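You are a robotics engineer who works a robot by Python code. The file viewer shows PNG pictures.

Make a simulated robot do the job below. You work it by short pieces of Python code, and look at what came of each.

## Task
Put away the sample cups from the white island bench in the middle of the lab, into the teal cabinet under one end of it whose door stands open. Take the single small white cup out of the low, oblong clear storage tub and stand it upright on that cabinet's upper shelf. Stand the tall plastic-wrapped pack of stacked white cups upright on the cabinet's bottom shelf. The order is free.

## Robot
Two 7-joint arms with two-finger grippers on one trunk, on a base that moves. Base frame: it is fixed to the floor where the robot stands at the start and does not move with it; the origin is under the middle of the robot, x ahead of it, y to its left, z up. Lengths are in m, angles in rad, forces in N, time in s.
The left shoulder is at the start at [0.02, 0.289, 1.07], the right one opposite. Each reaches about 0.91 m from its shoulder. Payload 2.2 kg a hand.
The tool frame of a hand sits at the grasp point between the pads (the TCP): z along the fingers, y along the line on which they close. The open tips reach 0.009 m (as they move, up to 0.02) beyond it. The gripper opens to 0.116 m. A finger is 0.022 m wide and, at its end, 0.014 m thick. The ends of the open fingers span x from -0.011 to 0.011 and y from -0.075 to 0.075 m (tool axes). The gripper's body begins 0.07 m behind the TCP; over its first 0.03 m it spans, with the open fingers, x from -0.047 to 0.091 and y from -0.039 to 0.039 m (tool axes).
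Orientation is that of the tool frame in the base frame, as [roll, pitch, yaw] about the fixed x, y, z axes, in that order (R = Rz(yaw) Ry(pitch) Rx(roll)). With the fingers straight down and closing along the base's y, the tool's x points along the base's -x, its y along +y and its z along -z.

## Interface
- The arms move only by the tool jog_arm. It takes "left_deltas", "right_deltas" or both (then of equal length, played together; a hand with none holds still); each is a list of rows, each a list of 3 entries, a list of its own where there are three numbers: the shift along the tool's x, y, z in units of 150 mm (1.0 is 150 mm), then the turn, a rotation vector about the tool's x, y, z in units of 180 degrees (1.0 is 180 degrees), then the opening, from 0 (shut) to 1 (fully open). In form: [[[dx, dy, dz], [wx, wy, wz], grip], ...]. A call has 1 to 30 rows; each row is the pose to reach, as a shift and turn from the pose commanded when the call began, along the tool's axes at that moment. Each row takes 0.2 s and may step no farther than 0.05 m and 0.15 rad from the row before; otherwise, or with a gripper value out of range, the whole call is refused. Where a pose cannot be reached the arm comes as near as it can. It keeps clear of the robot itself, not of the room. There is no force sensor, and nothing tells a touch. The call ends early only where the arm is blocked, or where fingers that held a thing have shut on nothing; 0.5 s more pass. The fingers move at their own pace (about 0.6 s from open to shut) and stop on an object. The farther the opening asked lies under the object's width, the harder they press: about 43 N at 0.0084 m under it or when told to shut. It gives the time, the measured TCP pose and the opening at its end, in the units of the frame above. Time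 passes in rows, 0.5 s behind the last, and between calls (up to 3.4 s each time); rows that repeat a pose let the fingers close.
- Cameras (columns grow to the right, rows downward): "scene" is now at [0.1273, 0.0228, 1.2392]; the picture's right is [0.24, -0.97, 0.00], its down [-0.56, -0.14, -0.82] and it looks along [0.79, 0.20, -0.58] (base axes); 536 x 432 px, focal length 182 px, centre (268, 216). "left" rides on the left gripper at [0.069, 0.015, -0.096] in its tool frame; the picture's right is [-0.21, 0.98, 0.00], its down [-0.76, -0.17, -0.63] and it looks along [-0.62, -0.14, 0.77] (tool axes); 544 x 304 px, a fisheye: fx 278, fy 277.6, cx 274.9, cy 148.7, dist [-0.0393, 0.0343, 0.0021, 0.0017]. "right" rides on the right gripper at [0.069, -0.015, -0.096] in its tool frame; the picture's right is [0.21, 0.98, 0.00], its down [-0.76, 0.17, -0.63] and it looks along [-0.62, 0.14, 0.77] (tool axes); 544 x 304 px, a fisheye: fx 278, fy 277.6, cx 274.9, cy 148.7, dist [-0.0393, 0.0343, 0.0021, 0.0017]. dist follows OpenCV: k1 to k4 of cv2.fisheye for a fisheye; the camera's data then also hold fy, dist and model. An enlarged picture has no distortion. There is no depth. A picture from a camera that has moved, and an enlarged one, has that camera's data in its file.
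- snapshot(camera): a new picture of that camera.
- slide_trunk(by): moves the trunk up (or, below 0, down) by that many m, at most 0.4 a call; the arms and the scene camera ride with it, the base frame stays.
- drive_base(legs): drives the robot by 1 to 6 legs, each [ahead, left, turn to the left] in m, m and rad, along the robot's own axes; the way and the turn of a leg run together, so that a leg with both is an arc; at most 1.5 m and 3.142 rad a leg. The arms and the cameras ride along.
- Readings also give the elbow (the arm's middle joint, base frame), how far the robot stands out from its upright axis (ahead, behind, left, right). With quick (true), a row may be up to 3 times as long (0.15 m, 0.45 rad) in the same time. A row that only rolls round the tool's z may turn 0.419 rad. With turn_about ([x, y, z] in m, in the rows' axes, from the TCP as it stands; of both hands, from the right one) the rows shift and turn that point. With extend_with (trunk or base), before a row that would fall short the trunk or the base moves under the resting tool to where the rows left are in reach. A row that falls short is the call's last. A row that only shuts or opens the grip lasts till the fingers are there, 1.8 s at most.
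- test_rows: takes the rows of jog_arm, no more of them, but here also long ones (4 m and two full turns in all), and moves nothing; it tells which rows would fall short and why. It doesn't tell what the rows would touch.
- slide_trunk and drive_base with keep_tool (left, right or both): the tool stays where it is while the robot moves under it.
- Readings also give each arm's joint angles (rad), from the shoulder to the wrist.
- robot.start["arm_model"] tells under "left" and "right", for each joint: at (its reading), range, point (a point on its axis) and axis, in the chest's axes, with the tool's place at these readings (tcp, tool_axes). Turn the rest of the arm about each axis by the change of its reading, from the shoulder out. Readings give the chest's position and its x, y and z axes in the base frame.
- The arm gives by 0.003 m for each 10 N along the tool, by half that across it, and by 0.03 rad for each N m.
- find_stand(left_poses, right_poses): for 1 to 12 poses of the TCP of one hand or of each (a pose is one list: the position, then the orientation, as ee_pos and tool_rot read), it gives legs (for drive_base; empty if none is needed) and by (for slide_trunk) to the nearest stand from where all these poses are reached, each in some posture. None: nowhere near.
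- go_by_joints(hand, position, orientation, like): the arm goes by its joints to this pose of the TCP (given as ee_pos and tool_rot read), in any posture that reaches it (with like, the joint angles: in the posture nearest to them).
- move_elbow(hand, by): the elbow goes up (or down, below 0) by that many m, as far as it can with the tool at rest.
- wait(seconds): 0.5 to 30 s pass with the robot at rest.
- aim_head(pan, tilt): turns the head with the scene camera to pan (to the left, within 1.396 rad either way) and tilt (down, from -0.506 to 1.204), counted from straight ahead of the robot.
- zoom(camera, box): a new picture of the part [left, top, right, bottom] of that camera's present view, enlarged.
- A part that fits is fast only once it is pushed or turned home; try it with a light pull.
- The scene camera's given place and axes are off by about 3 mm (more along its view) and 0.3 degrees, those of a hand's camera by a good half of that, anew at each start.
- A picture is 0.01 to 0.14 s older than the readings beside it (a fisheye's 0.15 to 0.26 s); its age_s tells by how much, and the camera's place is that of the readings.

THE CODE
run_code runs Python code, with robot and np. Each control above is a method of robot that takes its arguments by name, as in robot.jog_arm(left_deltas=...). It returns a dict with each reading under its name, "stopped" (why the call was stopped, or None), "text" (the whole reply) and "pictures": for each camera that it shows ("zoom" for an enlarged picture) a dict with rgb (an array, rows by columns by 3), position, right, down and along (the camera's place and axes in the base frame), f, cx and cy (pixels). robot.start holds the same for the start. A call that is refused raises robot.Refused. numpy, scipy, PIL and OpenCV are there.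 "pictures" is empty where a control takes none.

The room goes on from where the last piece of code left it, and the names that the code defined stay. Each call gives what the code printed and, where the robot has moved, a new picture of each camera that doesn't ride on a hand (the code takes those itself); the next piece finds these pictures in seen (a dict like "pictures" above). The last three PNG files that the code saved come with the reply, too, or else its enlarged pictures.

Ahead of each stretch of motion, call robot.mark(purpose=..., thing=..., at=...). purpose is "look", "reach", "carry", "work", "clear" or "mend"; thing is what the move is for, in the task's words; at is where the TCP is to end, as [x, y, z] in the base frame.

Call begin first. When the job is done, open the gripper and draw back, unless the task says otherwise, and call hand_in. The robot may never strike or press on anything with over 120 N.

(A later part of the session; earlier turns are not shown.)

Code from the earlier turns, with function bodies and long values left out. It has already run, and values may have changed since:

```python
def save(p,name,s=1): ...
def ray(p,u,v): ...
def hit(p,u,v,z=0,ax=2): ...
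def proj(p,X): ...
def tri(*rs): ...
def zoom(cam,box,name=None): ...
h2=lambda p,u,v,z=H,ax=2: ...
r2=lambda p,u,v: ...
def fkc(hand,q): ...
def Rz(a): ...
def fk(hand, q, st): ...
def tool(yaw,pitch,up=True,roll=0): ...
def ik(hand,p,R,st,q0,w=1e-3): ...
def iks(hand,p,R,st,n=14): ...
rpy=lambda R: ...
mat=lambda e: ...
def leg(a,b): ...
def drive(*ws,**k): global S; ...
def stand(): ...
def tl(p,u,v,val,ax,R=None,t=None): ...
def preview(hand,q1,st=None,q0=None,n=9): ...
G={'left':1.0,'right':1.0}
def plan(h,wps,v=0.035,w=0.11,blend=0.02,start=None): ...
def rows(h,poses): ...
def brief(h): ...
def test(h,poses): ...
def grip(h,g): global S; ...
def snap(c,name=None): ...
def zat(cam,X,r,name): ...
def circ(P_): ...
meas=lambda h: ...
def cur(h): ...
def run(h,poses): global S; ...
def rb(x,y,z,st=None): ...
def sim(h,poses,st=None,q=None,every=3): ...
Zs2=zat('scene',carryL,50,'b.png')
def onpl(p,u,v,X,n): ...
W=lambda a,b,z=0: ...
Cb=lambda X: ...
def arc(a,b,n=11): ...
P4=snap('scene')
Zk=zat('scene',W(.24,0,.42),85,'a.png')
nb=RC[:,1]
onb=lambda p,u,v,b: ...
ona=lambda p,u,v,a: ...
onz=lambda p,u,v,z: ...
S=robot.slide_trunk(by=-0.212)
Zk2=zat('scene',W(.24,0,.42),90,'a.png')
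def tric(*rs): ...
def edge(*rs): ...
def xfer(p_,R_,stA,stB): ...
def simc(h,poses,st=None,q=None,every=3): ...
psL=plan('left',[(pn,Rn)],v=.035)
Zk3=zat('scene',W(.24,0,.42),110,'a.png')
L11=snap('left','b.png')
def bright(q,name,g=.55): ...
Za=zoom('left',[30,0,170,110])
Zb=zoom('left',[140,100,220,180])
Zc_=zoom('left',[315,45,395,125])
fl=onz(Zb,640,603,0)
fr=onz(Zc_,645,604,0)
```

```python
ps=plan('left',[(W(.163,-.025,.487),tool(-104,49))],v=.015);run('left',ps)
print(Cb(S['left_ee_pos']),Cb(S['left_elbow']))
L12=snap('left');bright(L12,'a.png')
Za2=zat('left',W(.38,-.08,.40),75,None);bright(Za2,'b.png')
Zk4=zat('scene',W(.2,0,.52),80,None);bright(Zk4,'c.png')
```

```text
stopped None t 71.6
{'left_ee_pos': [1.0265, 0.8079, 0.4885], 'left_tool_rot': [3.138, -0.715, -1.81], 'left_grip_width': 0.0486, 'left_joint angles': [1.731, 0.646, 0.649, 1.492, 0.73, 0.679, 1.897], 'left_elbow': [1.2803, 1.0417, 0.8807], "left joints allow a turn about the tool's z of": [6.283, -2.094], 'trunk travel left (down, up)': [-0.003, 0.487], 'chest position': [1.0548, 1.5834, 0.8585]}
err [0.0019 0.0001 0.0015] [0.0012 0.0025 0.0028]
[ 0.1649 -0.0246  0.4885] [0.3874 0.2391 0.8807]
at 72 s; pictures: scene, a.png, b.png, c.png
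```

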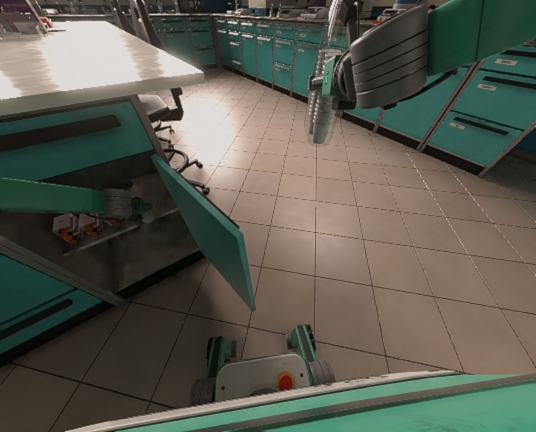

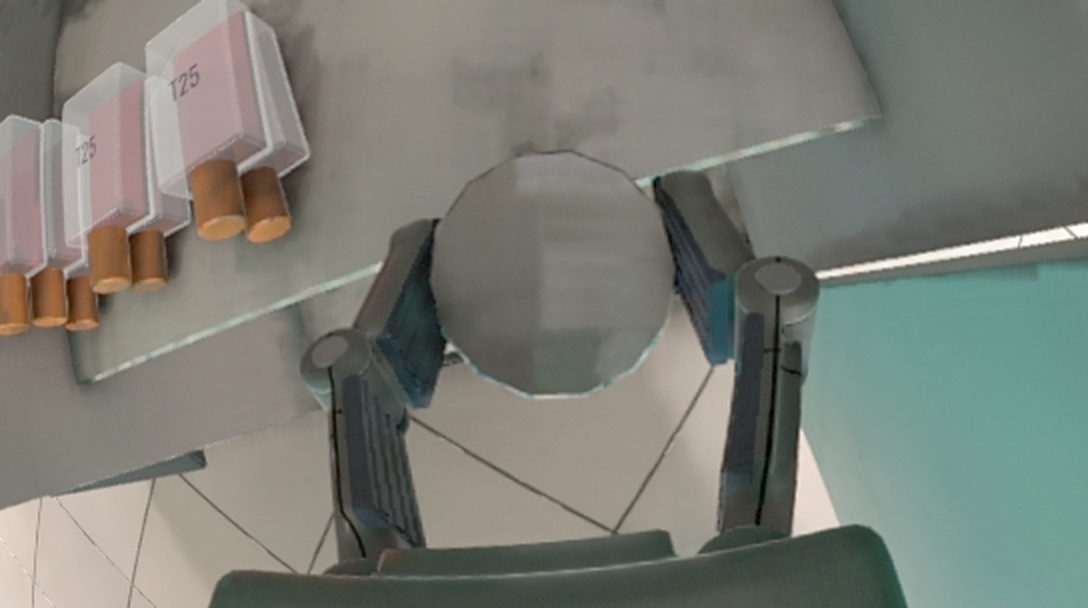

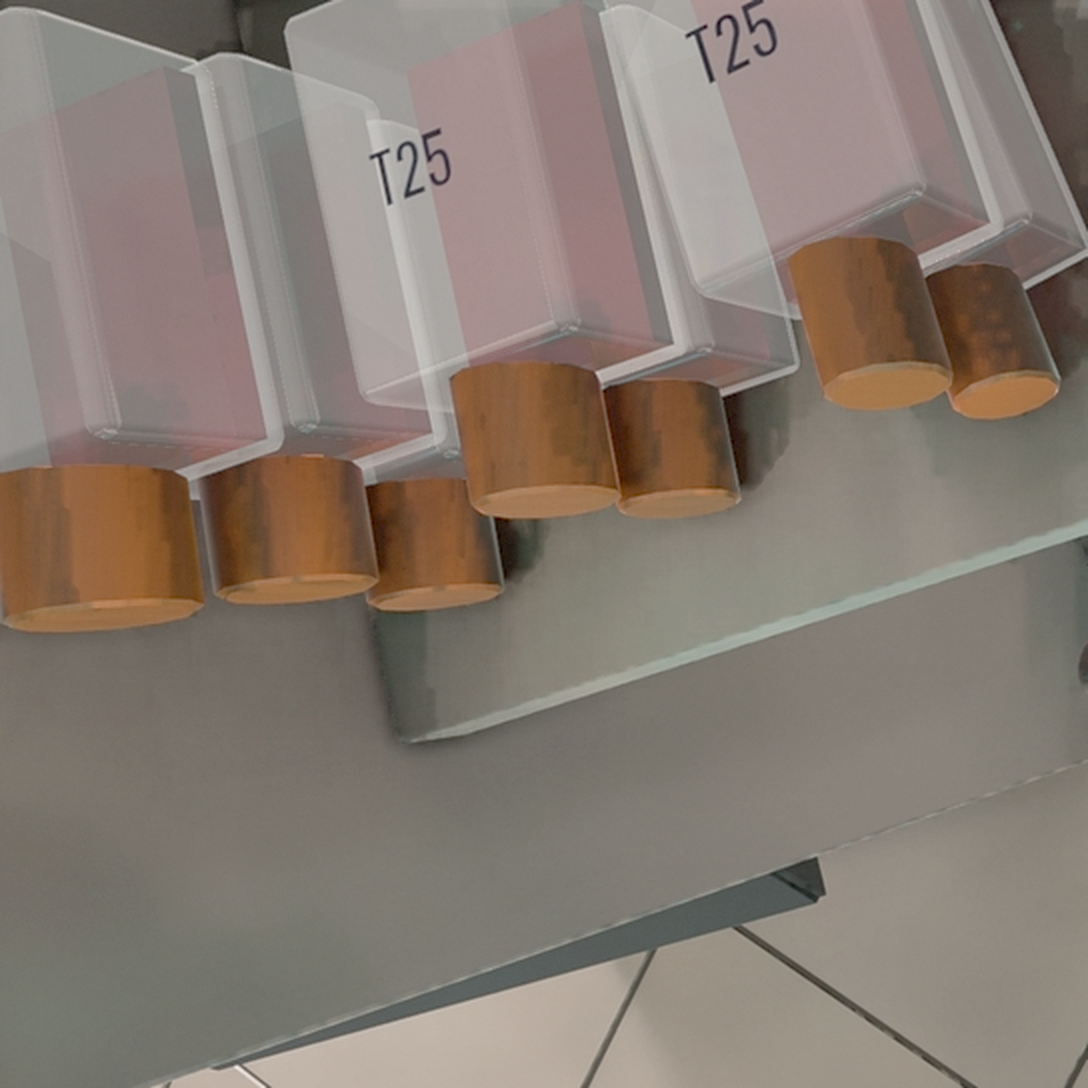

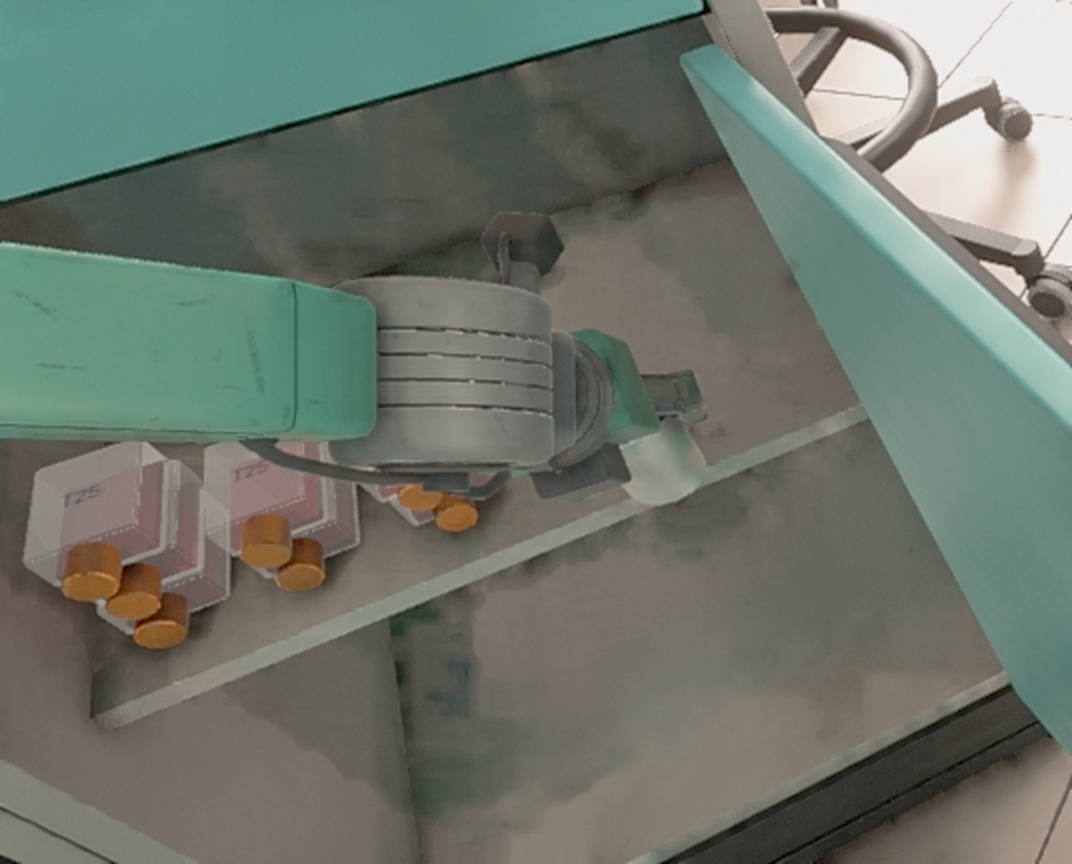

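```python
print('corner',tric(r2(Za,293,822),r2(Za2,402,741)),tric(r2(Za,356,833),r2(Za2,465,734)))
print('flask foot',tric(r2(Za,698,393),r2(Za2,798,371)),tric(r2(Za,1008,247),r2(L12,311,158)))
print('cap',tric(r2(Za,921,371),r2(Za2,1004,394)),tric(r2(Za,921,371),r2(Za2,1004,394),r2(Zk4,457,518)))
for zz in (.395,.40,.405,.41): print(zz,onz(Za2,402,741,zz),onz(L12,884,115,zz))
print('tile',tric(r2(L11,613,425),r2(L12,616,532)))
```

```text
corner (array([ 0.4718, -0.0546,  0.3997]), [0.0011, 0.0011]) (array([ 0.47  , -0.0538,  0.3885]), [0.0009, 0.0009])
flask foot (array([ 0.3384, -0.1085,  0.4034]), [0.0009, 0.0009]) (array([ 0.2615, -0.1117,  0.4026]), [0.0005, 0.0005])
cap (array([ 0.2811, -0.0831,  0.416 ]), [0.0011, 0.0011]) (array([ 0.2842, -0.0845,  0.4157]), [0.0037, 0.0013, 0.005])
0.395 [ 0.4811 -0.056   0.395 ] [ 0.0195 -0.0586  0.395 ]
0.4 [ 0.4733 -0.055   0.4   ] [ 0.0226 -0.0575  0.4   ]
0.405 [ 0.4655 -0.054   0.405 ] [ 0.0258 -0.0564  0.405 ]
0.41 [ 0.4577 -0.0529  0.41  ] [ 0.0289 -0.0553  0.41  ]
tile (array([0.2303, 0.2351, 0.004 ]), [0.0006, 0.0006])
at 72 s; pictures: none, as the robot has not moved
```

```python
Xc=np.array([0.7129,-0.3306,1.1475]);n_=Xc-Zs2['position'];n_[2]=0;n_/=np.linalg.norm(n_)
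zb_=onpl(Zs2,539,678,Xc,n_)[2];zt_=onpl(Zs2,535,430,Xc,n_)[2];print('cup base, top vs TCP',zb_-Xc[2],zt_-Xc[2],zt_-zb_)
off=(zt_-zb_)-0.004;print(off)
assert 0.052<off<0.061
putC=W(.152,-.116,.401+off-.0005);RputC=tool(-104,53)
robot.mark(purpose='carry',thing='small white cup',at=putC.tolist())
mid=putC+[0,0,.015]+.003*nb
ps=plan('left',[(mid,tool(-104,51))],v=.012)
ps+=plan('left',[(putC,RputC)],v=.004,start=ps[-1][:2])
simc('left',ps,every=8);run('left',ps);print(Cb(S['left_ee_pos']))
L13=snap('left');bright(L13,'a.png')
Zk4=zat('scene',putC,35,None);bright(Zk4,'c.png')
```

```text
cup base, top vs TCP -0.056437876336017156 0.004469475235684639 0.060907351571701795
0.05690735157170179
0 [ 0.16 -0.03  0.49] [1.72 0.65 0.64 1.47 0.73 0.66 1.89] 0.0 elb [0.38 0.24 0.88] wr [0.179 0.106 0.643]
8 [ 0.15 -0.11  0.47] [1.59 0.49 0.63 1.01 1.22 0.45 1.44] 0.0 elb [0.32 0.23 0.84] wr [0.168 0.021 0.634]
15 [ 0.15 -0.12  0.46] [1.53 0.47 0.68 0.89 1.4  0.44 1.23] 0.0 elb [0.32 0.24 0.82] wr [0.167 0.008 0.623]
stopped None t 75.8
{'left_ee_pos': [1.0025, 0.7201, 0.4581], 'left_tool_rot': [3.137, -0.647, -1.812], 'left_grip_width': 0.0486, 'left_joint angles': [1.545, 0.459, 0.665, 0.897, 1.395, 0.442, 1.255], 'left_elbow': [1.2129, 1.0492, 0.8261], "left joints allow a turn about the tool's z of": [4.189, -1.745], 'trunk travel left (down, up)': [-0.003, 0.487], 'chest position': [1.0545, 1.5833, 0.8585]}
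err [0.0002 0.0012 0.0007] [-0.0003  0.0039  0.0004]
[ 0.1521 -0.1147  0.4581]
at 76 s; pictures: scene, a.png, c.png
```

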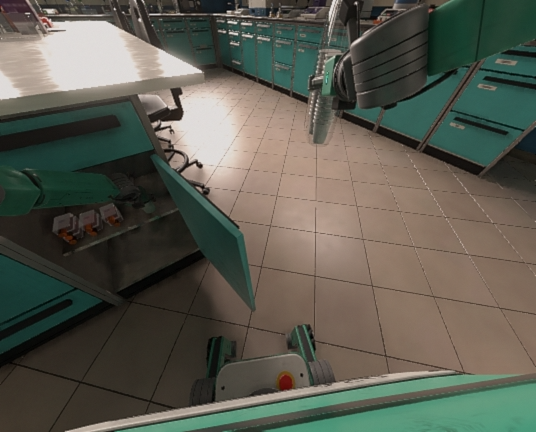

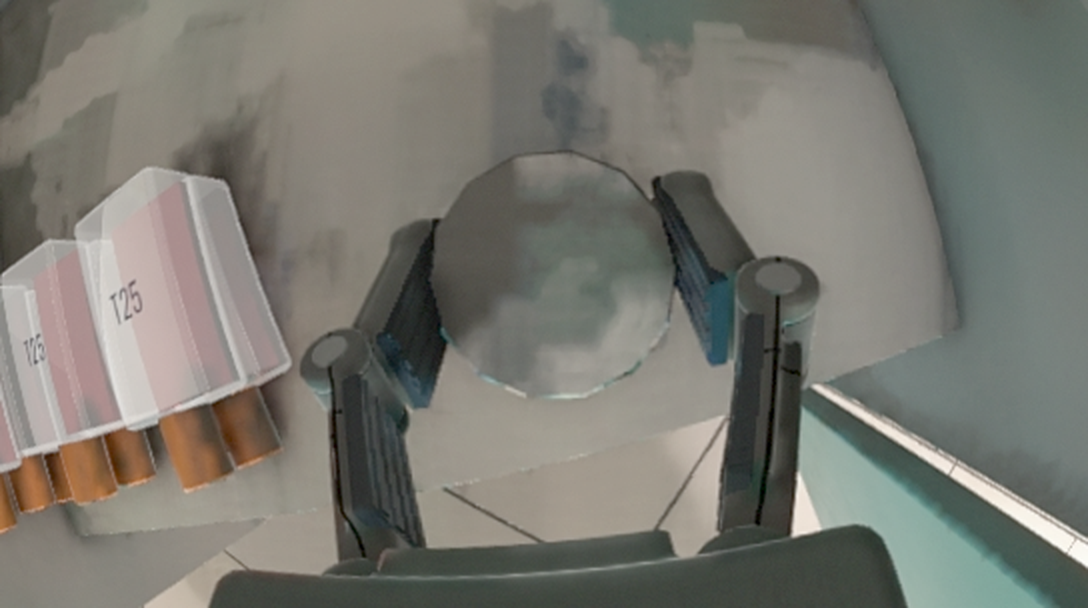

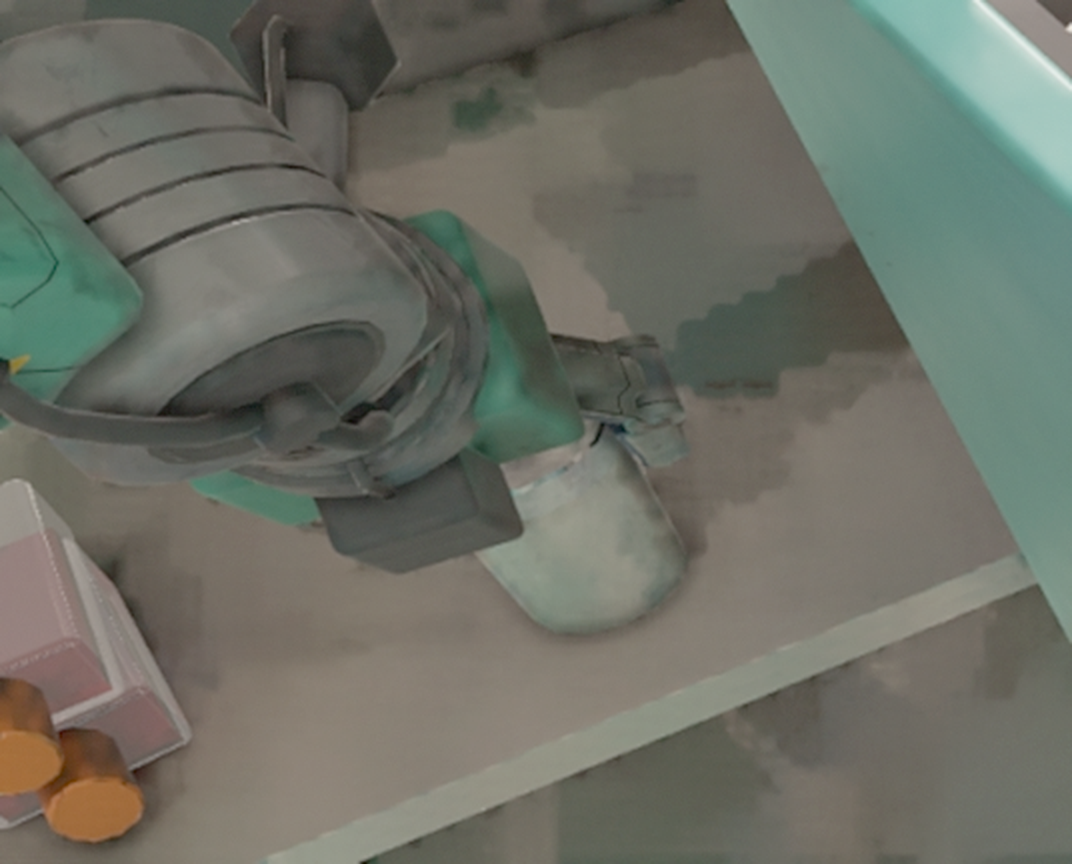

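```python
print(tric(r2(Za,1008,247),r2(L12,311,158),r2(L13,292,368)),tric(r2(Za,293,822),r2(Za2,402,741),r2(L13,78,535)),tric(r2(L12,884,115),r2(L13,961,327)))
print(edge(r2(Za,1080,512),r2(L13,300,512)), 'cup base z',S['left_ee_pos'][2]-.0565)
```

```text
(array([ 0.2618, -0.112 ,  0.4024]), [0.0008, 0.0003, 0.0005]) (array([ 0.4722, -0.0548,  0.3994]), [0.0011, 0.0011, 0.0001]) (array([ 0.0225, -0.0575,  0.4002]), [0.0002, 0.0002])
(array([-0.0555,  0.3996]), array([ 0., -0.])) cup base z 0.4016
at 76 s; pictures: none, as the robot has not moved
```

```python
putC2=putC-[0,0,.0015]
outC=W(.30,.17,.58)
run('left',[(putC2,RputC,G['left'])])
robot.mark(purpose='clear',thing='small white cup',at=outC.tolist())
grip('left',0.9)
assert S['left_grip_width']>.09
ps=plan('left',[(W(.160,-.05,.476),tool(-104,52))],v=.010)[:-2]
ps+=plan('left',[(W(.185,.06,.50),tool(-104,52)),(outC,tool(-108,53))],v=.028,start=ps[-1][:2])
run('left',ps)
Zk5=zat('scene',W(.22,-.1,.43),55,None);bright(Zk5,'c.png')
```

```text
stopped None t 76.1
{'left_ee_pos': [1.0025, 0.7201, 0.4581], 'left_tool_rot': [3.137, -0.647, -1.81], 'left_grip_width': 0.0486, 'left_joint angles': [1.545, 0.459, 0.665, 0.897, 1.396, 0.442, 1.253], 'left_elbow': [1.2129, 1.0492, 0.8261], "left joints allow a turn about the tool's z of": [4.189, -1.745], 'trunk travel left (down, up)': [-0.003, 0.487], 'chest position': [1.0545, 1.5834, 0.8586]}
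err [0.0002 0.0012 0.0022] [-0.0003  0.0039  0.0024]
stopped None t 77.1
{'left_ee_pos': [1.0039, 0.7198, 0.4562], 'left_tool_rot': [-3.139, -0.645, -1.815], 'left_grip_width': 0.1025, 'left_joint angles': [1.541, 0.457, 0.665, 0.892, 1.4, 0.445, 1.248], 'left_elbow': [1.2131, 1.0513, 0.8249], "left joints allow a turn about the tool's z of": [4.189, -1.745], 'trunk travel left (down, up)': [-0.003, 0.487], 'chest position': [1.0545, 1.5834, 0.8585]}
stopped None t 82.1
{'left_ee_pos': [1.1847, 0.9848, 0.5804], 'left_tool_rot': [3.141, -0.641, -1.881], 'left_grip_width': 0.1025, 'left_joint angles': [2.409, 1.264, 0.223, 2.358, 0.579, 0.984, 1.705], 'left_elbow': [1.5105, 1.1311, 0.9255], "left joints allow a turn about the tool's z of": [4.887, -1.396], 'trunk travel left (down, up)': [-0.003, 0.487], 'chest position': [1.0564, 1.5838, 0.8584]}
err [-0.0002  0.0007  0.0004] [ 0.0047 -0.001   0.0036]
at 82 s; pictures: scene, c.png
```

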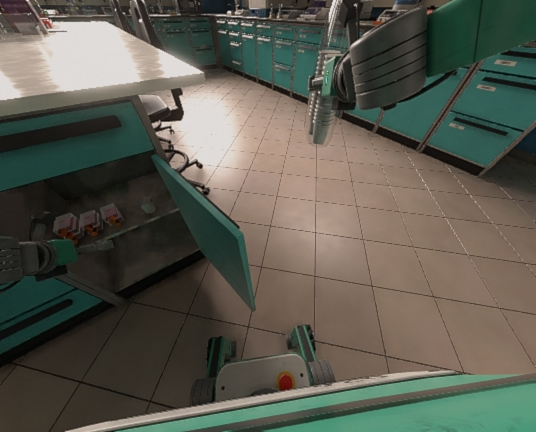

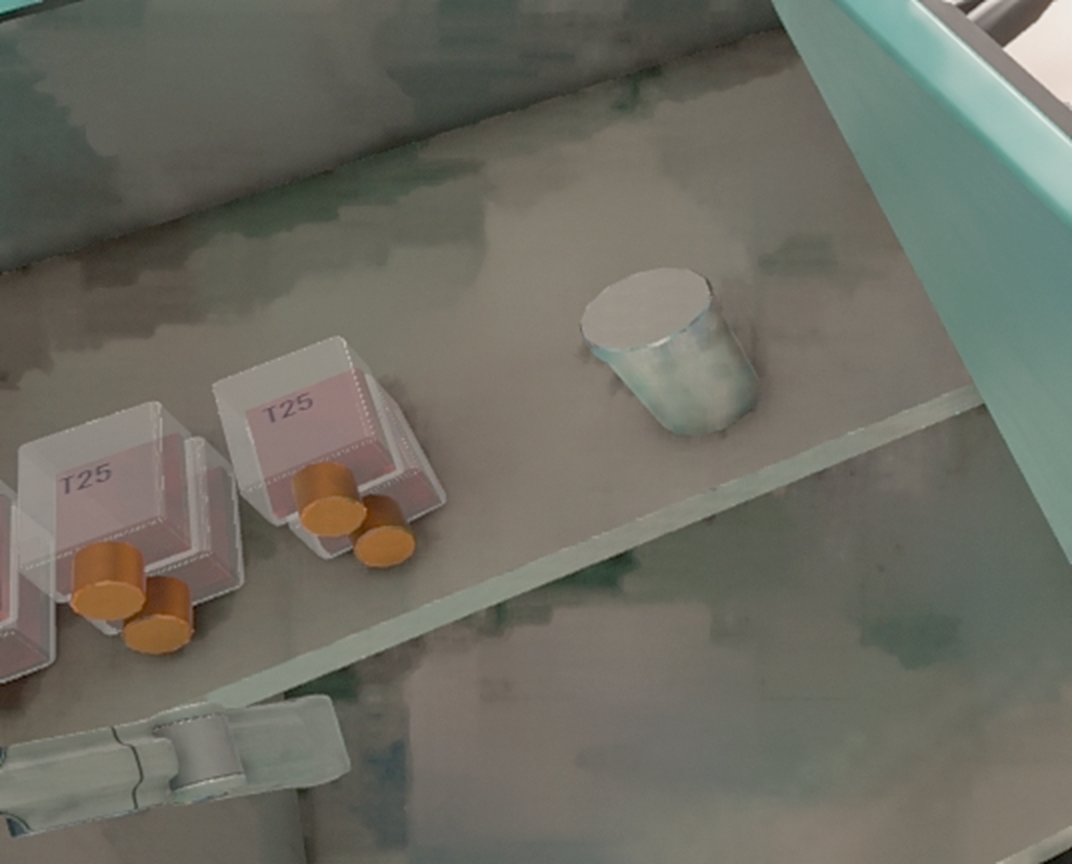

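```python
sm=W(.56,.86);stM=[sm[0],sm[1],np.radians(-87),.8585]
sp_=W(.585,.485);stP=[sp_[0],sp_[1],np.radians(-87),.8585]
for s_ in arc(S['robot x, y, heading'],stM[:3],9):
    l=Rz(-s_[2])@(W(-.033,.44)-[s_[0],s_[1],0]);print('tip in robot',np.round(l[:2],2),'pack',np.round(Cb(xfer(*meas('right'),stand(),s_)[0]),2),'L',np.round(Cb(xfer(*meas('left'),stand(),s_)[0]),2),'rear',np.round([Cb(rb(-.3,y,0,s_))[1] for y in(-.25,.25)],2))
print('L at P',Cb(xfer(*meas('left'),stand(),stP)[0]),Cb(xfer(np.array(S['left_elbow']),np.eye(3),stand(),stP)[0]))
RP=tool(-97.2,18);preP=W(.29,.085,.245)
pn,Rn=xfer(preP,RP,stP,stM);p0_,R0_=xfer(*meas('right'),stand(),stM)
psR=plan('right',[(pn,Rn)],start=(p0_,R0_));q=simc('right',psR,stM)
q=simc('right',plan('right',[(W(.28,-.125,.23),RP)],start=(preP,RP)),stP,q,2)
test('right',[xfer(a_,b_,stM,stand())+(g,) for a_,b_,g in psR])
```

```text
tip in robot [0.33 0.03] pack [-0.34  0.33  0.9 ] L [0.3  0.17 0.58] rear [1.13 0.9 ]
tip in robot [ 0.35 -0.06] pack [-0.25  0.29  0.9 ] L [0.41 0.19 0.58] rear [1.12 0.93]
tip in robot [ 0.37 -0.14] pack [-0.15  0.26  0.9 ] L [0.51 0.21 0.58] rear [1.11 0.96]
tip in robot [ 0.38 -0.23] pack [-0.04  0.24  0.9 ] L [0.62 0.24 0.58] rear [1.1  0.99]
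tip in robot [ 0.38 -0.32] pack [0.06 0.23 0.9 ] L [0.72 0.28 0.58] rear [1.1  1.03]
tip in robot [ 0.37 -0.4 ] pack [0.16 0.22 0.9 ] L [0.81 0.33 0.58] rear [1.1  1.07]
tip in robot [ 0.36 -0.49] pack [0.27 0.23 0.9 ] L [0.91 0.39 0.58] rear [1.1  1.11]
tip in robot [ 0.34 -0.57] pack [0.37 0.24 0.9 ] L [0.99 0.46 0.58] rear [1.1  1.15]
tip in robot [ 0.31 -0.66] pack [0.47 0.26 0.9 ] L [1.08 0.53 0.58] rear [1.11 1.2 ]
L at P [1.101  0.1516 0.5804] [1.2296 0.4848 0.9255]
0 [0.47 0.26 0.89] [2.47 0.53 0.84 2.18 0.74 1.17 2.  ] 0.0 elb [0.15 0.54 1.1 ] wr [0.446 0.461 0.953]
3 [0.44 0.29 0.8 ] [2.33 0.56 0.75 2.33 0.51 1.32 2.18] 0.0 elb [0.15 0.51 1.06] wr [0.422 0.487 0.868]
6 [0.41 0.32 0.71] [2.13 0.56 0.63 2.41 0.25 1.5  2.34] 0.0 elb [0.15 0.48 1.01] wr [0.396 0.515 0.775]
9 [0.38 0.35 0.62] [1.88 0.54 0.51 2.39 0.01 1.67 2.46] 0.0 elb [0.16 0.45 0.93] wr [0.37  0.543 0.683]
12 [0.35 0.37 0.53] [ 1.62  0.5   0.42  2.28 -0.17  1.78  2.57] 0.0 elb [0.17 0.44 0.85] wr [0.344 0.572 0.59 ]
15 [0.32 0.4  0.43] [ 1.37  0.47  0.37  2.08 -0.27  1.83  2.67] 0.0 elb [0.18 0.45 0.77] wr [0.318 0.6   0.497]
18 [0.3  0.43 0.34] [ 1.12  0.44  0.37  1.81 -0.32  1.82  2.78] 0.0 elb [0.19 0.48 0.69] wr [0.292 0.628 0.405]
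21 [0.27 0.46 0.26] [ 0.88  0.4   0.39  1.5  -0.33  1.75  2.89] 0.0 elb [0.19 0.52 0.62] wr [0.268 0.654 0.32 ]
22 [0.26 0.46 0.24] [ 0.85  0.39  0.4   1.45 -0.33  1.74  2.9 ] 0.0 elb [0.2  0.53 0.61] wr [0.265 0.657 0.309]
0 [0.29 0.07 0.24] [ 0.86  0.39  0.4   1.44 -0.33  1.72  2.91] 0.0 elb [0.22 0.15 0.62] wr [0.289 0.272 0.308]
2 [0.29 0.02 0.24] [ 0.91  0.39  0.4   1.35 -0.31  1.59  2.92] 0.0 elb [0.22 0.14 0.63] wr [0.287 0.221 0.305]
4 [ 0.28 -0.03  0.24] [ 0.93  0.37  0.41  1.21 -0.3   1.43  2.94] 0.0 elb [0.23 0.14 0.63] wr [0.284 0.163 0.301]
6 [ 0.28 -0.09  0.23] [ 0.93  0.35  0.42  1.02 -0.29  1.26  2.98] 0.0 elb [0.24 0.13 0.63] wr [0.281 0.105 0.296]
8 [ 0.28 -0.12  0.23] [ 0.91  0.32  0.43  0.88 -0.29  1.15  3.  ] 0.0 elb [0.25 0.14 0.62] wr [0.28  0.072 0.294]
23 every row is in reach
at 82 s; pictures: scene
```

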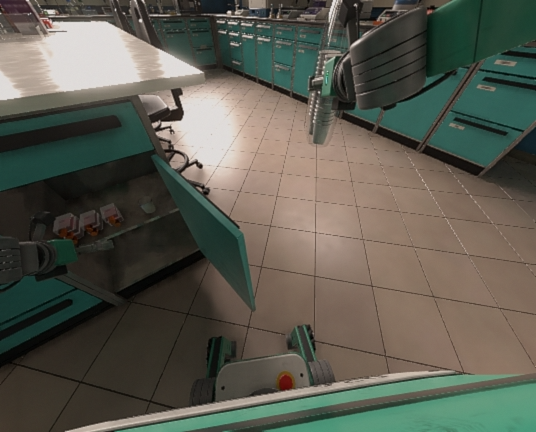

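```python
print('chair legs',Cb(hit(P4,72,187,0)),Cb(hit(P4,47,214,0)))
for yaw,a0,a1 in ((-87,.245,.282),(-80,.22,.285),(-107,.32,.28)):
    RP=tool(yaw,18);preP=W(a0,.085,.245)
    pn,Rn=xfer(preP,RP,stP,stM);print(yaw)
    via=rb(.57,-.24,.48,stM)
    psR=plan('right',[(via,Rn),(pn,Rn)],start=(p0_,R0_),blend=.08);q=simc('right',psR,stM,every=6)
    q=simc('right',plan('right',[(W(a1,-.125,.23),RP)],start=(preP,RP)),stP,q,4)
```

```text
chair legs [ 2.2032 -0.925   0.    ] [ 2.2058 -0.5489  0.    ]
-87
0 [0.47 0.26 0.89] [2.46 0.53 0.84 2.17 0.73 1.16 2.  ] 0.0 elb [0.16 0.54 1.1 ] wr [0.447 0.457 0.952]
6 [0.45 0.26 0.69] [2.04 0.51 0.67 2.19 0.2  1.33 2.29] 0.0 elb [0.17 0.46 0.99] wr [0.42  0.454 0.756]
12 [0.41 0.27 0.5 ] [ 1.6   0.46  0.53  1.94 -0.19  1.41  2.51] 0.0 elb [0.19 0.43 0.84] wr [0.378 0.467 0.562]
18 [0.32 0.36 0.36] [ 1.23  0.5   0.39  1.76 -0.47  1.58  2.71] 0.0 elb [0.17 0.47 0.72] wr [0.281 0.559 0.419]
24 [0.22 0.46 0.24] [ 0.85  0.52  0.35  1.41 -0.6   1.66  2.92] 0.0 elb [0.15 0.54 0.62] wr [0.185 0.654 0.309]
0 [0.25 0.07 0.24] [ 0.86  0.51  0.35  1.4  -0.59  1.64  2.93] 0.0 elb [0.18 0.16 0.63] wr [0.212 0.269 0.308]
4 [ 0.27 -0.03  0.24] [ 0.92  0.45  0.39  1.18 -0.54  1.38  2.99] 0.0 elb [0.2  0.14 0.64] wr [0.231 0.16  0.301]
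8 [ 0.28 -0.12  0.23] [ 0.86  0.43  0.62  0.85 -0.66  1.07  3.  ] 0.0 elb [0.21 0.15 0.62] wr [0.247 0.069 0.294]
-80
0 [0.47 0.26 0.89] [2.46 0.53 0.84 2.17 0.73 1.15 2.  ] 0.0 elb [0.16 0.54 1.1 ] wr [0.447 0.457 0.952]
6 [0.45 0.26 0.7 ] [2.05 0.55 0.67 2.2  0.15 1.27 2.26] 0.0 elb [0.16 0.47 0.99] wr [0.409 0.452 0.761]
12 [0.41 0.27 0.51] [ 1.62  0.53  0.53  1.95 -0.32  1.3   2.47] 0.0 elb [0.17 0.44 0.85] wr [0.358 0.459 0.571]
18 [0.32 0.35 0.37] [ 1.27  0.59  0.4   1.77 -0.64  1.45  2.67] 0.0 elb [0.14 0.47 0.74] wr [0.257 0.542 0.433]
24 [0.2  0.45 0.25] [ 0.86  0.61  0.36  1.39 -0.8   1.59  2.92] 0.0 elb [0.12 0.54 0.64] wr [0.144 0.642 0.316]
25 [0.2  0.46 0.24] [ 0.83  0.61  0.36  1.36 -0.8   1.59  2.94] 0.0 elb [0.12 0.55 0.63] wr [0.137 0.649 0.309]
0 [0.22 0.07 0.24] [ 0.84  0.6   0.37  1.35 -0.79  1.57  2.94] 0.0 elb [0.15 0.17 0.63] wr [0.165 0.263 0.308]
4 [ 0.26 -0.03  0.24] [ 0.9   0.53  0.45  1.14 -0.75  1.31  3.  ] 0.0 elb [0.18 0.15 0.64] wr [0.199 0.154 0.301]
8 [ 0.28 -0.12  0.23] [ 0.77  0.52  0.9   0.81 -1.03  0.95  3.  ] 0.0001 elb [0.18 0.17 0.61] wr [0.227 0.064 0.294]
-107
0 [0.47 0.26 0.89] [2.46 0.52 0.84 2.17 0.74 1.17 2.  ] 0.0 elb [0.16 0.54 1.1 ] wr [0.449 0.457 0.952]
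6 [0.45 0.26 0.69] [2.04 0.4  0.69 2.15 0.39 1.47 2.37] 0.0 elb [0.21 0.45 0.99] wr [0.454 0.456 0.756]
12 [0.42 0.27 0.5 ] [1.57 0.27 0.59 1.86 0.23 1.63 2.6 ] 0.0 elb [0.26 0.42 0.84] wr [0.45  0.469 0.56 ]
18 [0.35 0.38 0.34] [1.18 0.26 0.45 1.69 0.04 1.76 2.82] 0.0 elb [0.25 0.46 0.7 ] wr [0.382 0.57  0.407]
23 [0.3  0.46 0.24] [ 0.87  0.25  0.4   1.44 -0.04  1.79  2.96] 0.0 elb [0.25 0.52 0.61] wr [0.329 0.655 0.309]
0 [0.32 0.07 0.24] [ 0.88  0.25  0.39  1.42 -0.04  1.77  2.96] 0.0 elb [0.27 0.15 0.61] wr [0.352 0.269 0.308]
4 [ 0.3  -0.03  0.24] [ 0.95  0.27  0.39  1.2  -0.04  1.48  2.96] 0.0 elb [0.27 0.13 0.63] wr [0.331 0.16  0.301]
8 [ 0.28 -0.12  0.23] [ 0.92  0.25  0.4   0.87 -0.03  1.18  2.96] 0.0 elb [0.27 0.14 0.62] wr [0.314 0.07  0.294]
at 82 s; pictures: none, as the robot has not moved
```

```python
putP=W(.28,-.125,.23)
robot.mark(purpose='carry',thing='plastic-wrapped pack of stacked white cups',at=putP.tolist())
drive((sm[0],sm[1],-87));CMD={}
print(Cb(stand()[:2]+[0]),Cb(S['right_ee_pos']))
assert not S['stopped'] and Cb(S['right_ee_pos'])[1]>.2
RP=tool(-99,18);preP=W(.29,.085,.245)
pn,Rn=xfer(preP,RP,stP,stand())
psR=plan('right',[(rb(.55,-.24,.50),Rn),(pn,Rn)],blend=.08,v=.032);test('right',psR)
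run('right',psR);print(Cb(S['right_ee_pos']),Cb(S['right_elbow']))
R10=snap('right','a.png')
```

```text
[[-0.182  0.453  0.655]]
t: 85.5
left_ee_pos: [2.0116, 1.2386, 0.5801]
left_tool_rot: [3.141, -0.642, -1.229]
left_grip_width: 0.1025
left_joint angles: [2.405, 1.26, 0.227, 2.356, 0.579, 0.984, 1.709]
left_elbow: [2.1775, 1.5484, 0.9238]
right_ee_pos: [1.3772, 1.0499, 0.8992]
right_tool_rot: [3.137, -1.253, -1.581]
right_grip_width: 0.0541
right_joint angles: [2.489, 0.543, 0.838, 2.155, 0.757, 1.138, 1.965]
right_elbow: [1.0994, 1.3823, 1.1052]
trunk travel left (down, up): [-0.004, 0.486]
robot x, y, heading: [1.5464, 1.6381, -1.517]
stands out: [0.604, 0.303, 0.716, 0.534]
chest position: [1.5455, 1.6353, 0.8593]
chest axes: [[0.0544, -0.9985, -0.0033], [0.9985, 0.0545, -0.0017], [0.0018, -0.0032, 1.0]]
head pan, tilt: [-0.119, 0.848]
[0.5766 0.8642 0.    ] [0.4825 0.2594 0.8992]
26 every row is in reach
stopped None t 91.9
{'right_ee_pos': [1.2038, 1.278, 0.2448], 'right_tool_rot': [3.134, -1.258, -1.721], 'right_grip_width': 0.0541, 'right_joint angles': [0.77, 0.51, 0.628, 1.447, -0.492, 1.688, 2.754], 'right_elbow': [1.1068, 1.387, 0.6088], "right joints allow a turn about the tool's z of": [0.349, -4.712], 'trunk travel left (down, up)': [-0.004, 0.486], 'chest position': [1.5441, 1.6353, 0.8587]}
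err [-0.0003  0.0003 -0.0002] [-0.001   0.0025 -0.0018]
[0.2819 0.464  0.2448] [0.172  0.56   0.6088]
at 92 s; pictures: scene, a.png
```

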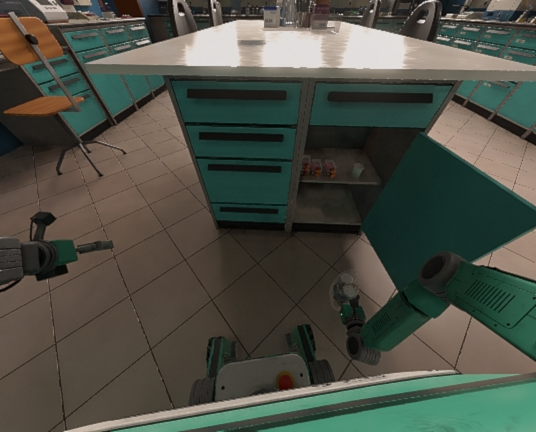

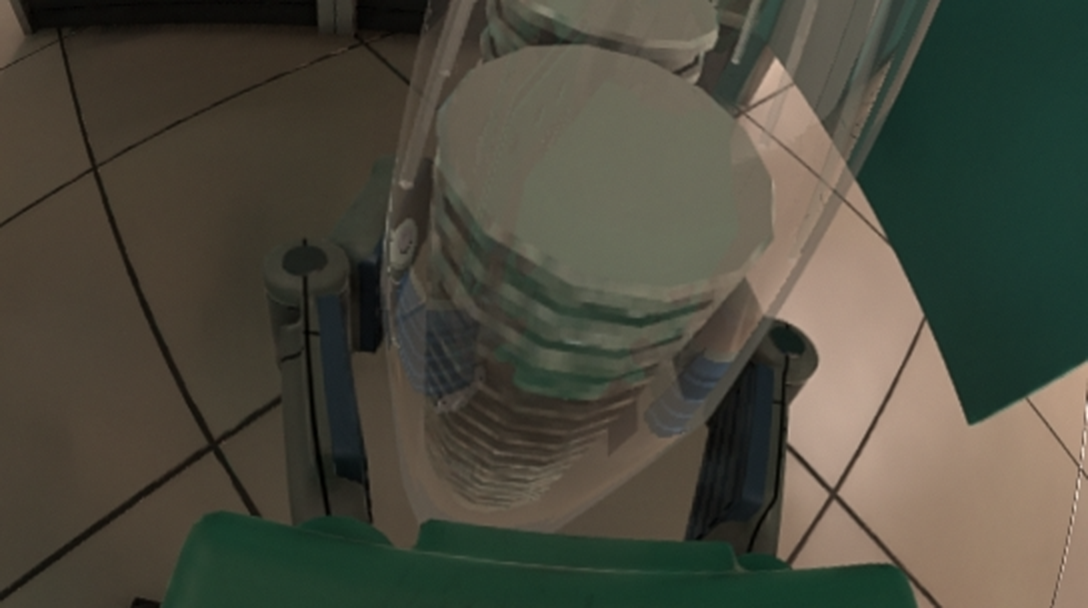

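```python
Zr10=zoom('right',[120,0,220,70]);bright(Zr10,'a.png')
sp_=W(.60,.485);drive((sp_[0],sp_[1],-87));CMD={}
print(Cb(stand()[:2]+[0]),Cb(S['right_ee_pos']),Cb(S['right_elbow']),Cb(S['left_ee_pos']))
R11=snap('right');bright(R11,'b.png')
Zk6=zat('scene',W(.29,0,.25),75,None);bright(Zk6,'c.png')
```

```text
[[ 0.377 -0.044 -0.001]]
t: 94.5
left_ee_pos: [1.9965, 0.8648, 0.5803]
left_tool_rot: [3.141, -0.642, -1.216]
left_grip_width: 0.1025
left_joint angles: [2.402, 1.26, 0.227, 2.354, 0.578, 0.981, 1.709]
left_elbow: [2.1636, 1.1777, 0.9244]
right_ee_pos: [1.1913, 0.894, 0.2448]
right_tool_rot: [3.136, -1.258, -1.708]
right_grip_width: 0.0541
right_joint angles: [0.77, 0.508, 0.628, 1.447, -0.492, 1.688, 2.754]
right_elbow: [1.0885, 0.9962, 0.6073]
trunk travel left (down, up): [-0.004, 0.486]
robot x, y, heading: [1.5219, 1.2573, -1.505]
stands out: [0.459, 0.296, 0.715, 0.532]
chest position: [1.5258, 1.2558, 0.8597]
chest axes: [[0.0669, -0.9978, -0.0029], [0.9978, 0.0669, -0.001], [0.0011, -0.0028, 1.0]]
head pan, tilt: [-0.119, 0.848]
[0.6001 0.4833 0.    ] [0.3176 0.0814 0.2448] [0.2028 0.17   0.6073] [1.1201 0.1534 0.5803]
at 94 s; pictures: scene, a.png, b.png, c.png
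```

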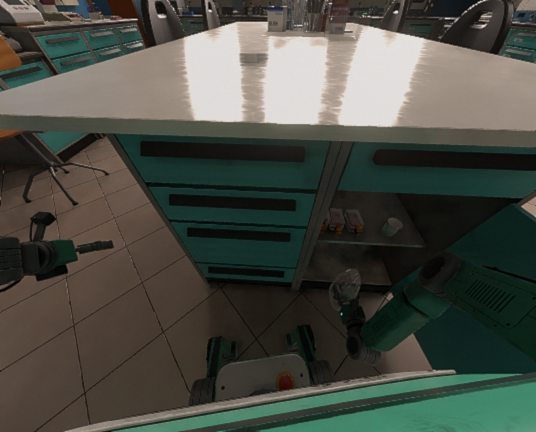

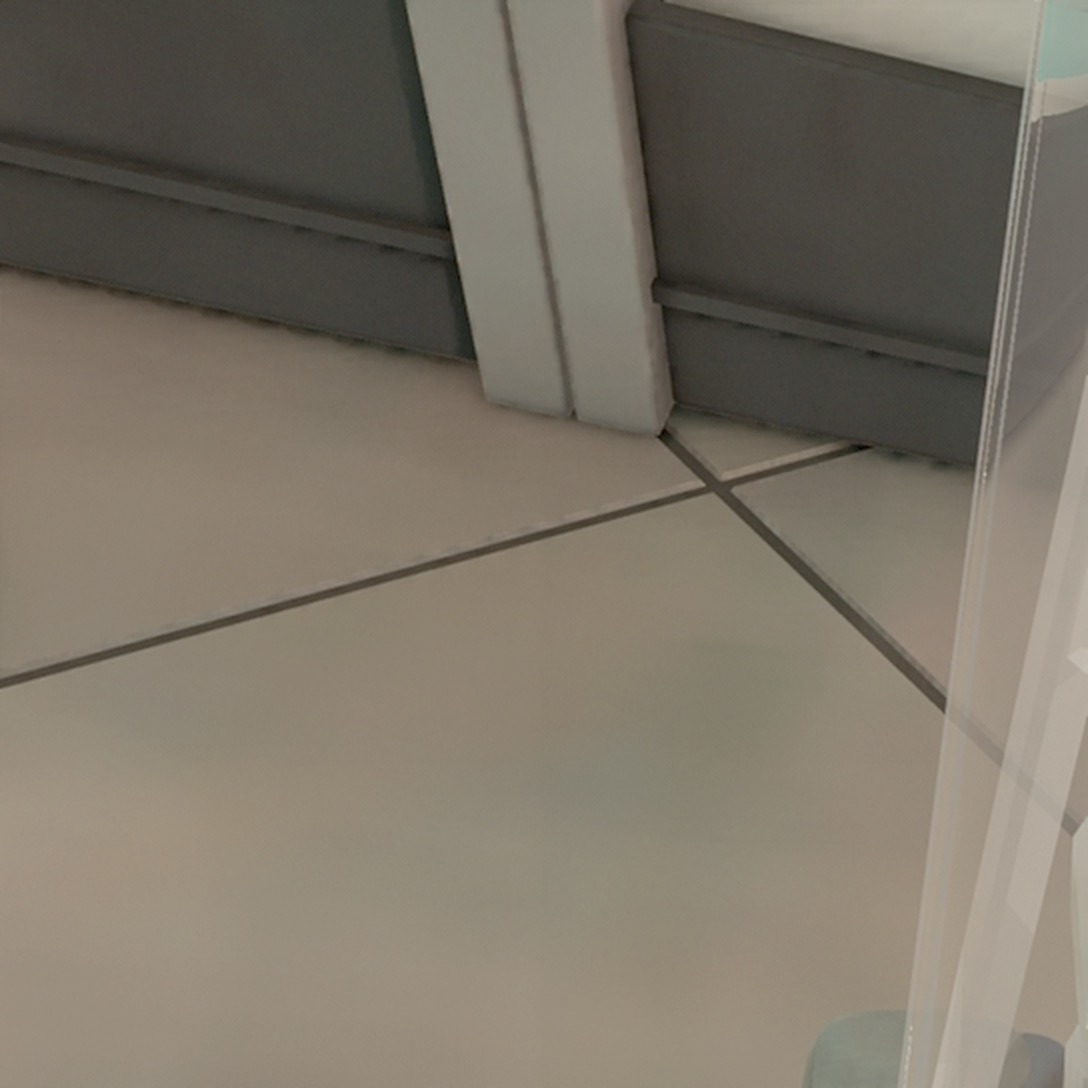

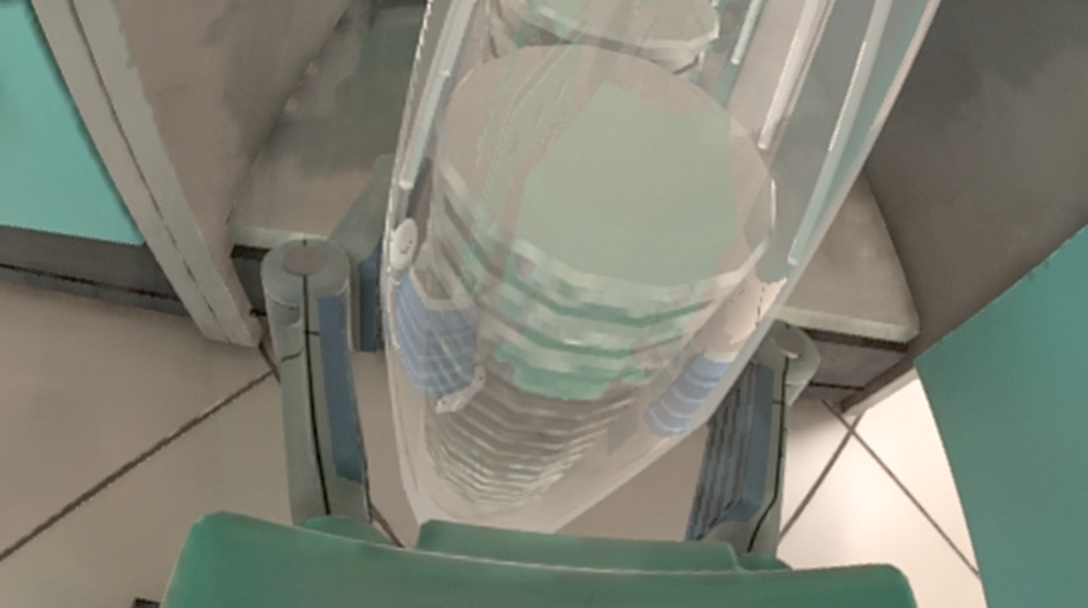

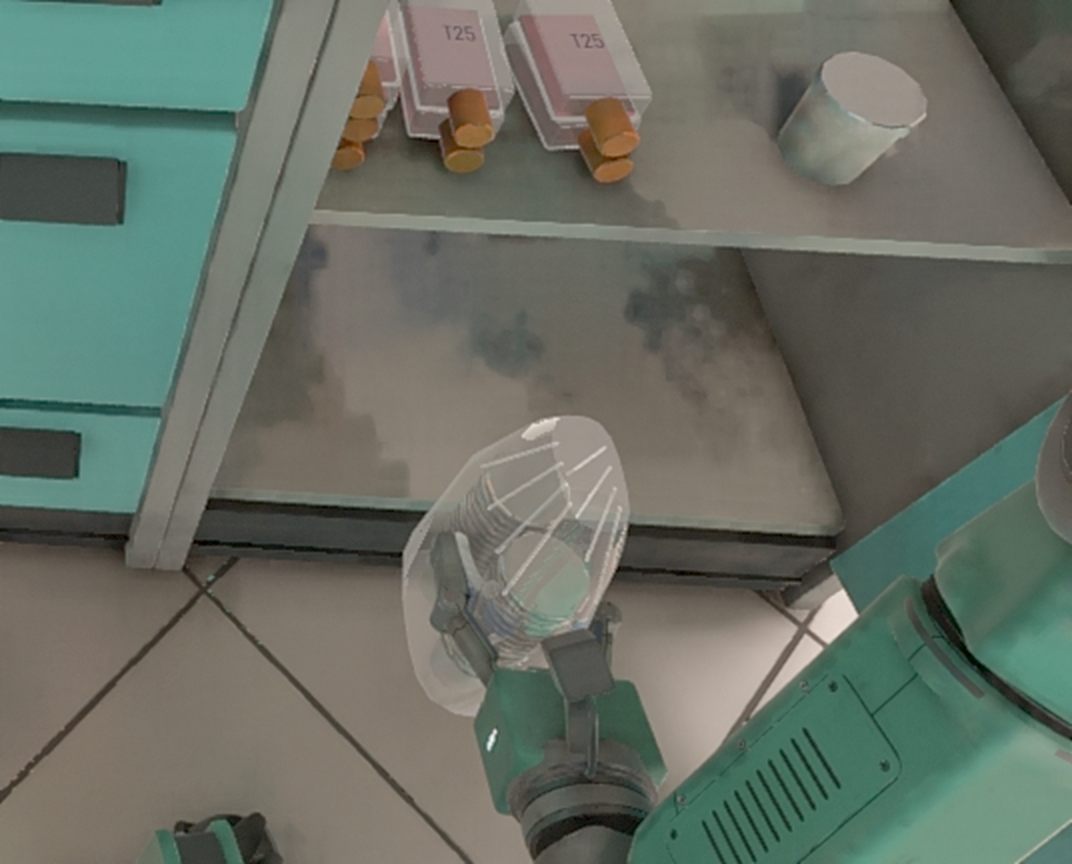

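```python
Z1=zoom('right',[85,100,175,190]);bright(Z1,'a.png')
Z2=zoom('right',[395,140,475,220]);bright(Z2,'b.png')
print(onz(R11,258,345,0),onz(R11,843,412,0),Cb(R11['position']))
for zz in (.1,.11,.12):print(zz,onz(R11,227,222,zz),onz(R11,919,328,zz))
print(edge(r2(R11,260,227),r2(Zk6,260,489)),edge(r2(R11,880,322),r2(Zk6,800,522)),tric(r2(R11,227,222),r2(Zb,311,477)),tric(r2(R11,919,328),r2(Zc_,753,325)))
```

```text
[0.4745 0.0016 0.    ] [ 0.0186 -0.0039  0.    ] [0.3348 0.1503 0.3393]
0.1 [ 0.4783 -0.0247  0.1   ] [ 0.0133 -0.0301  0.1   ]
0.11 [ 0.4723 -0.0174  0.11  ] [ 0.0267 -0.0226  0.11  ]
0.12 [ 0.4663 -0.01    0.12  ] [ 0.0401 -0.015   0.12  ]
(array([-0.0116,  0.1176]), array([0., 0.])) (array([-0.0162,  0.1169]), array([0., 0.])) (array([ 0.4681, -0.0142,  0.1135]), [0.0019, 0.0019]) (array([ 0.0243, -0.0211,  0.1089]), [0.0025, 0.0025])
at 94 s; pictures: a.png, b.png
```

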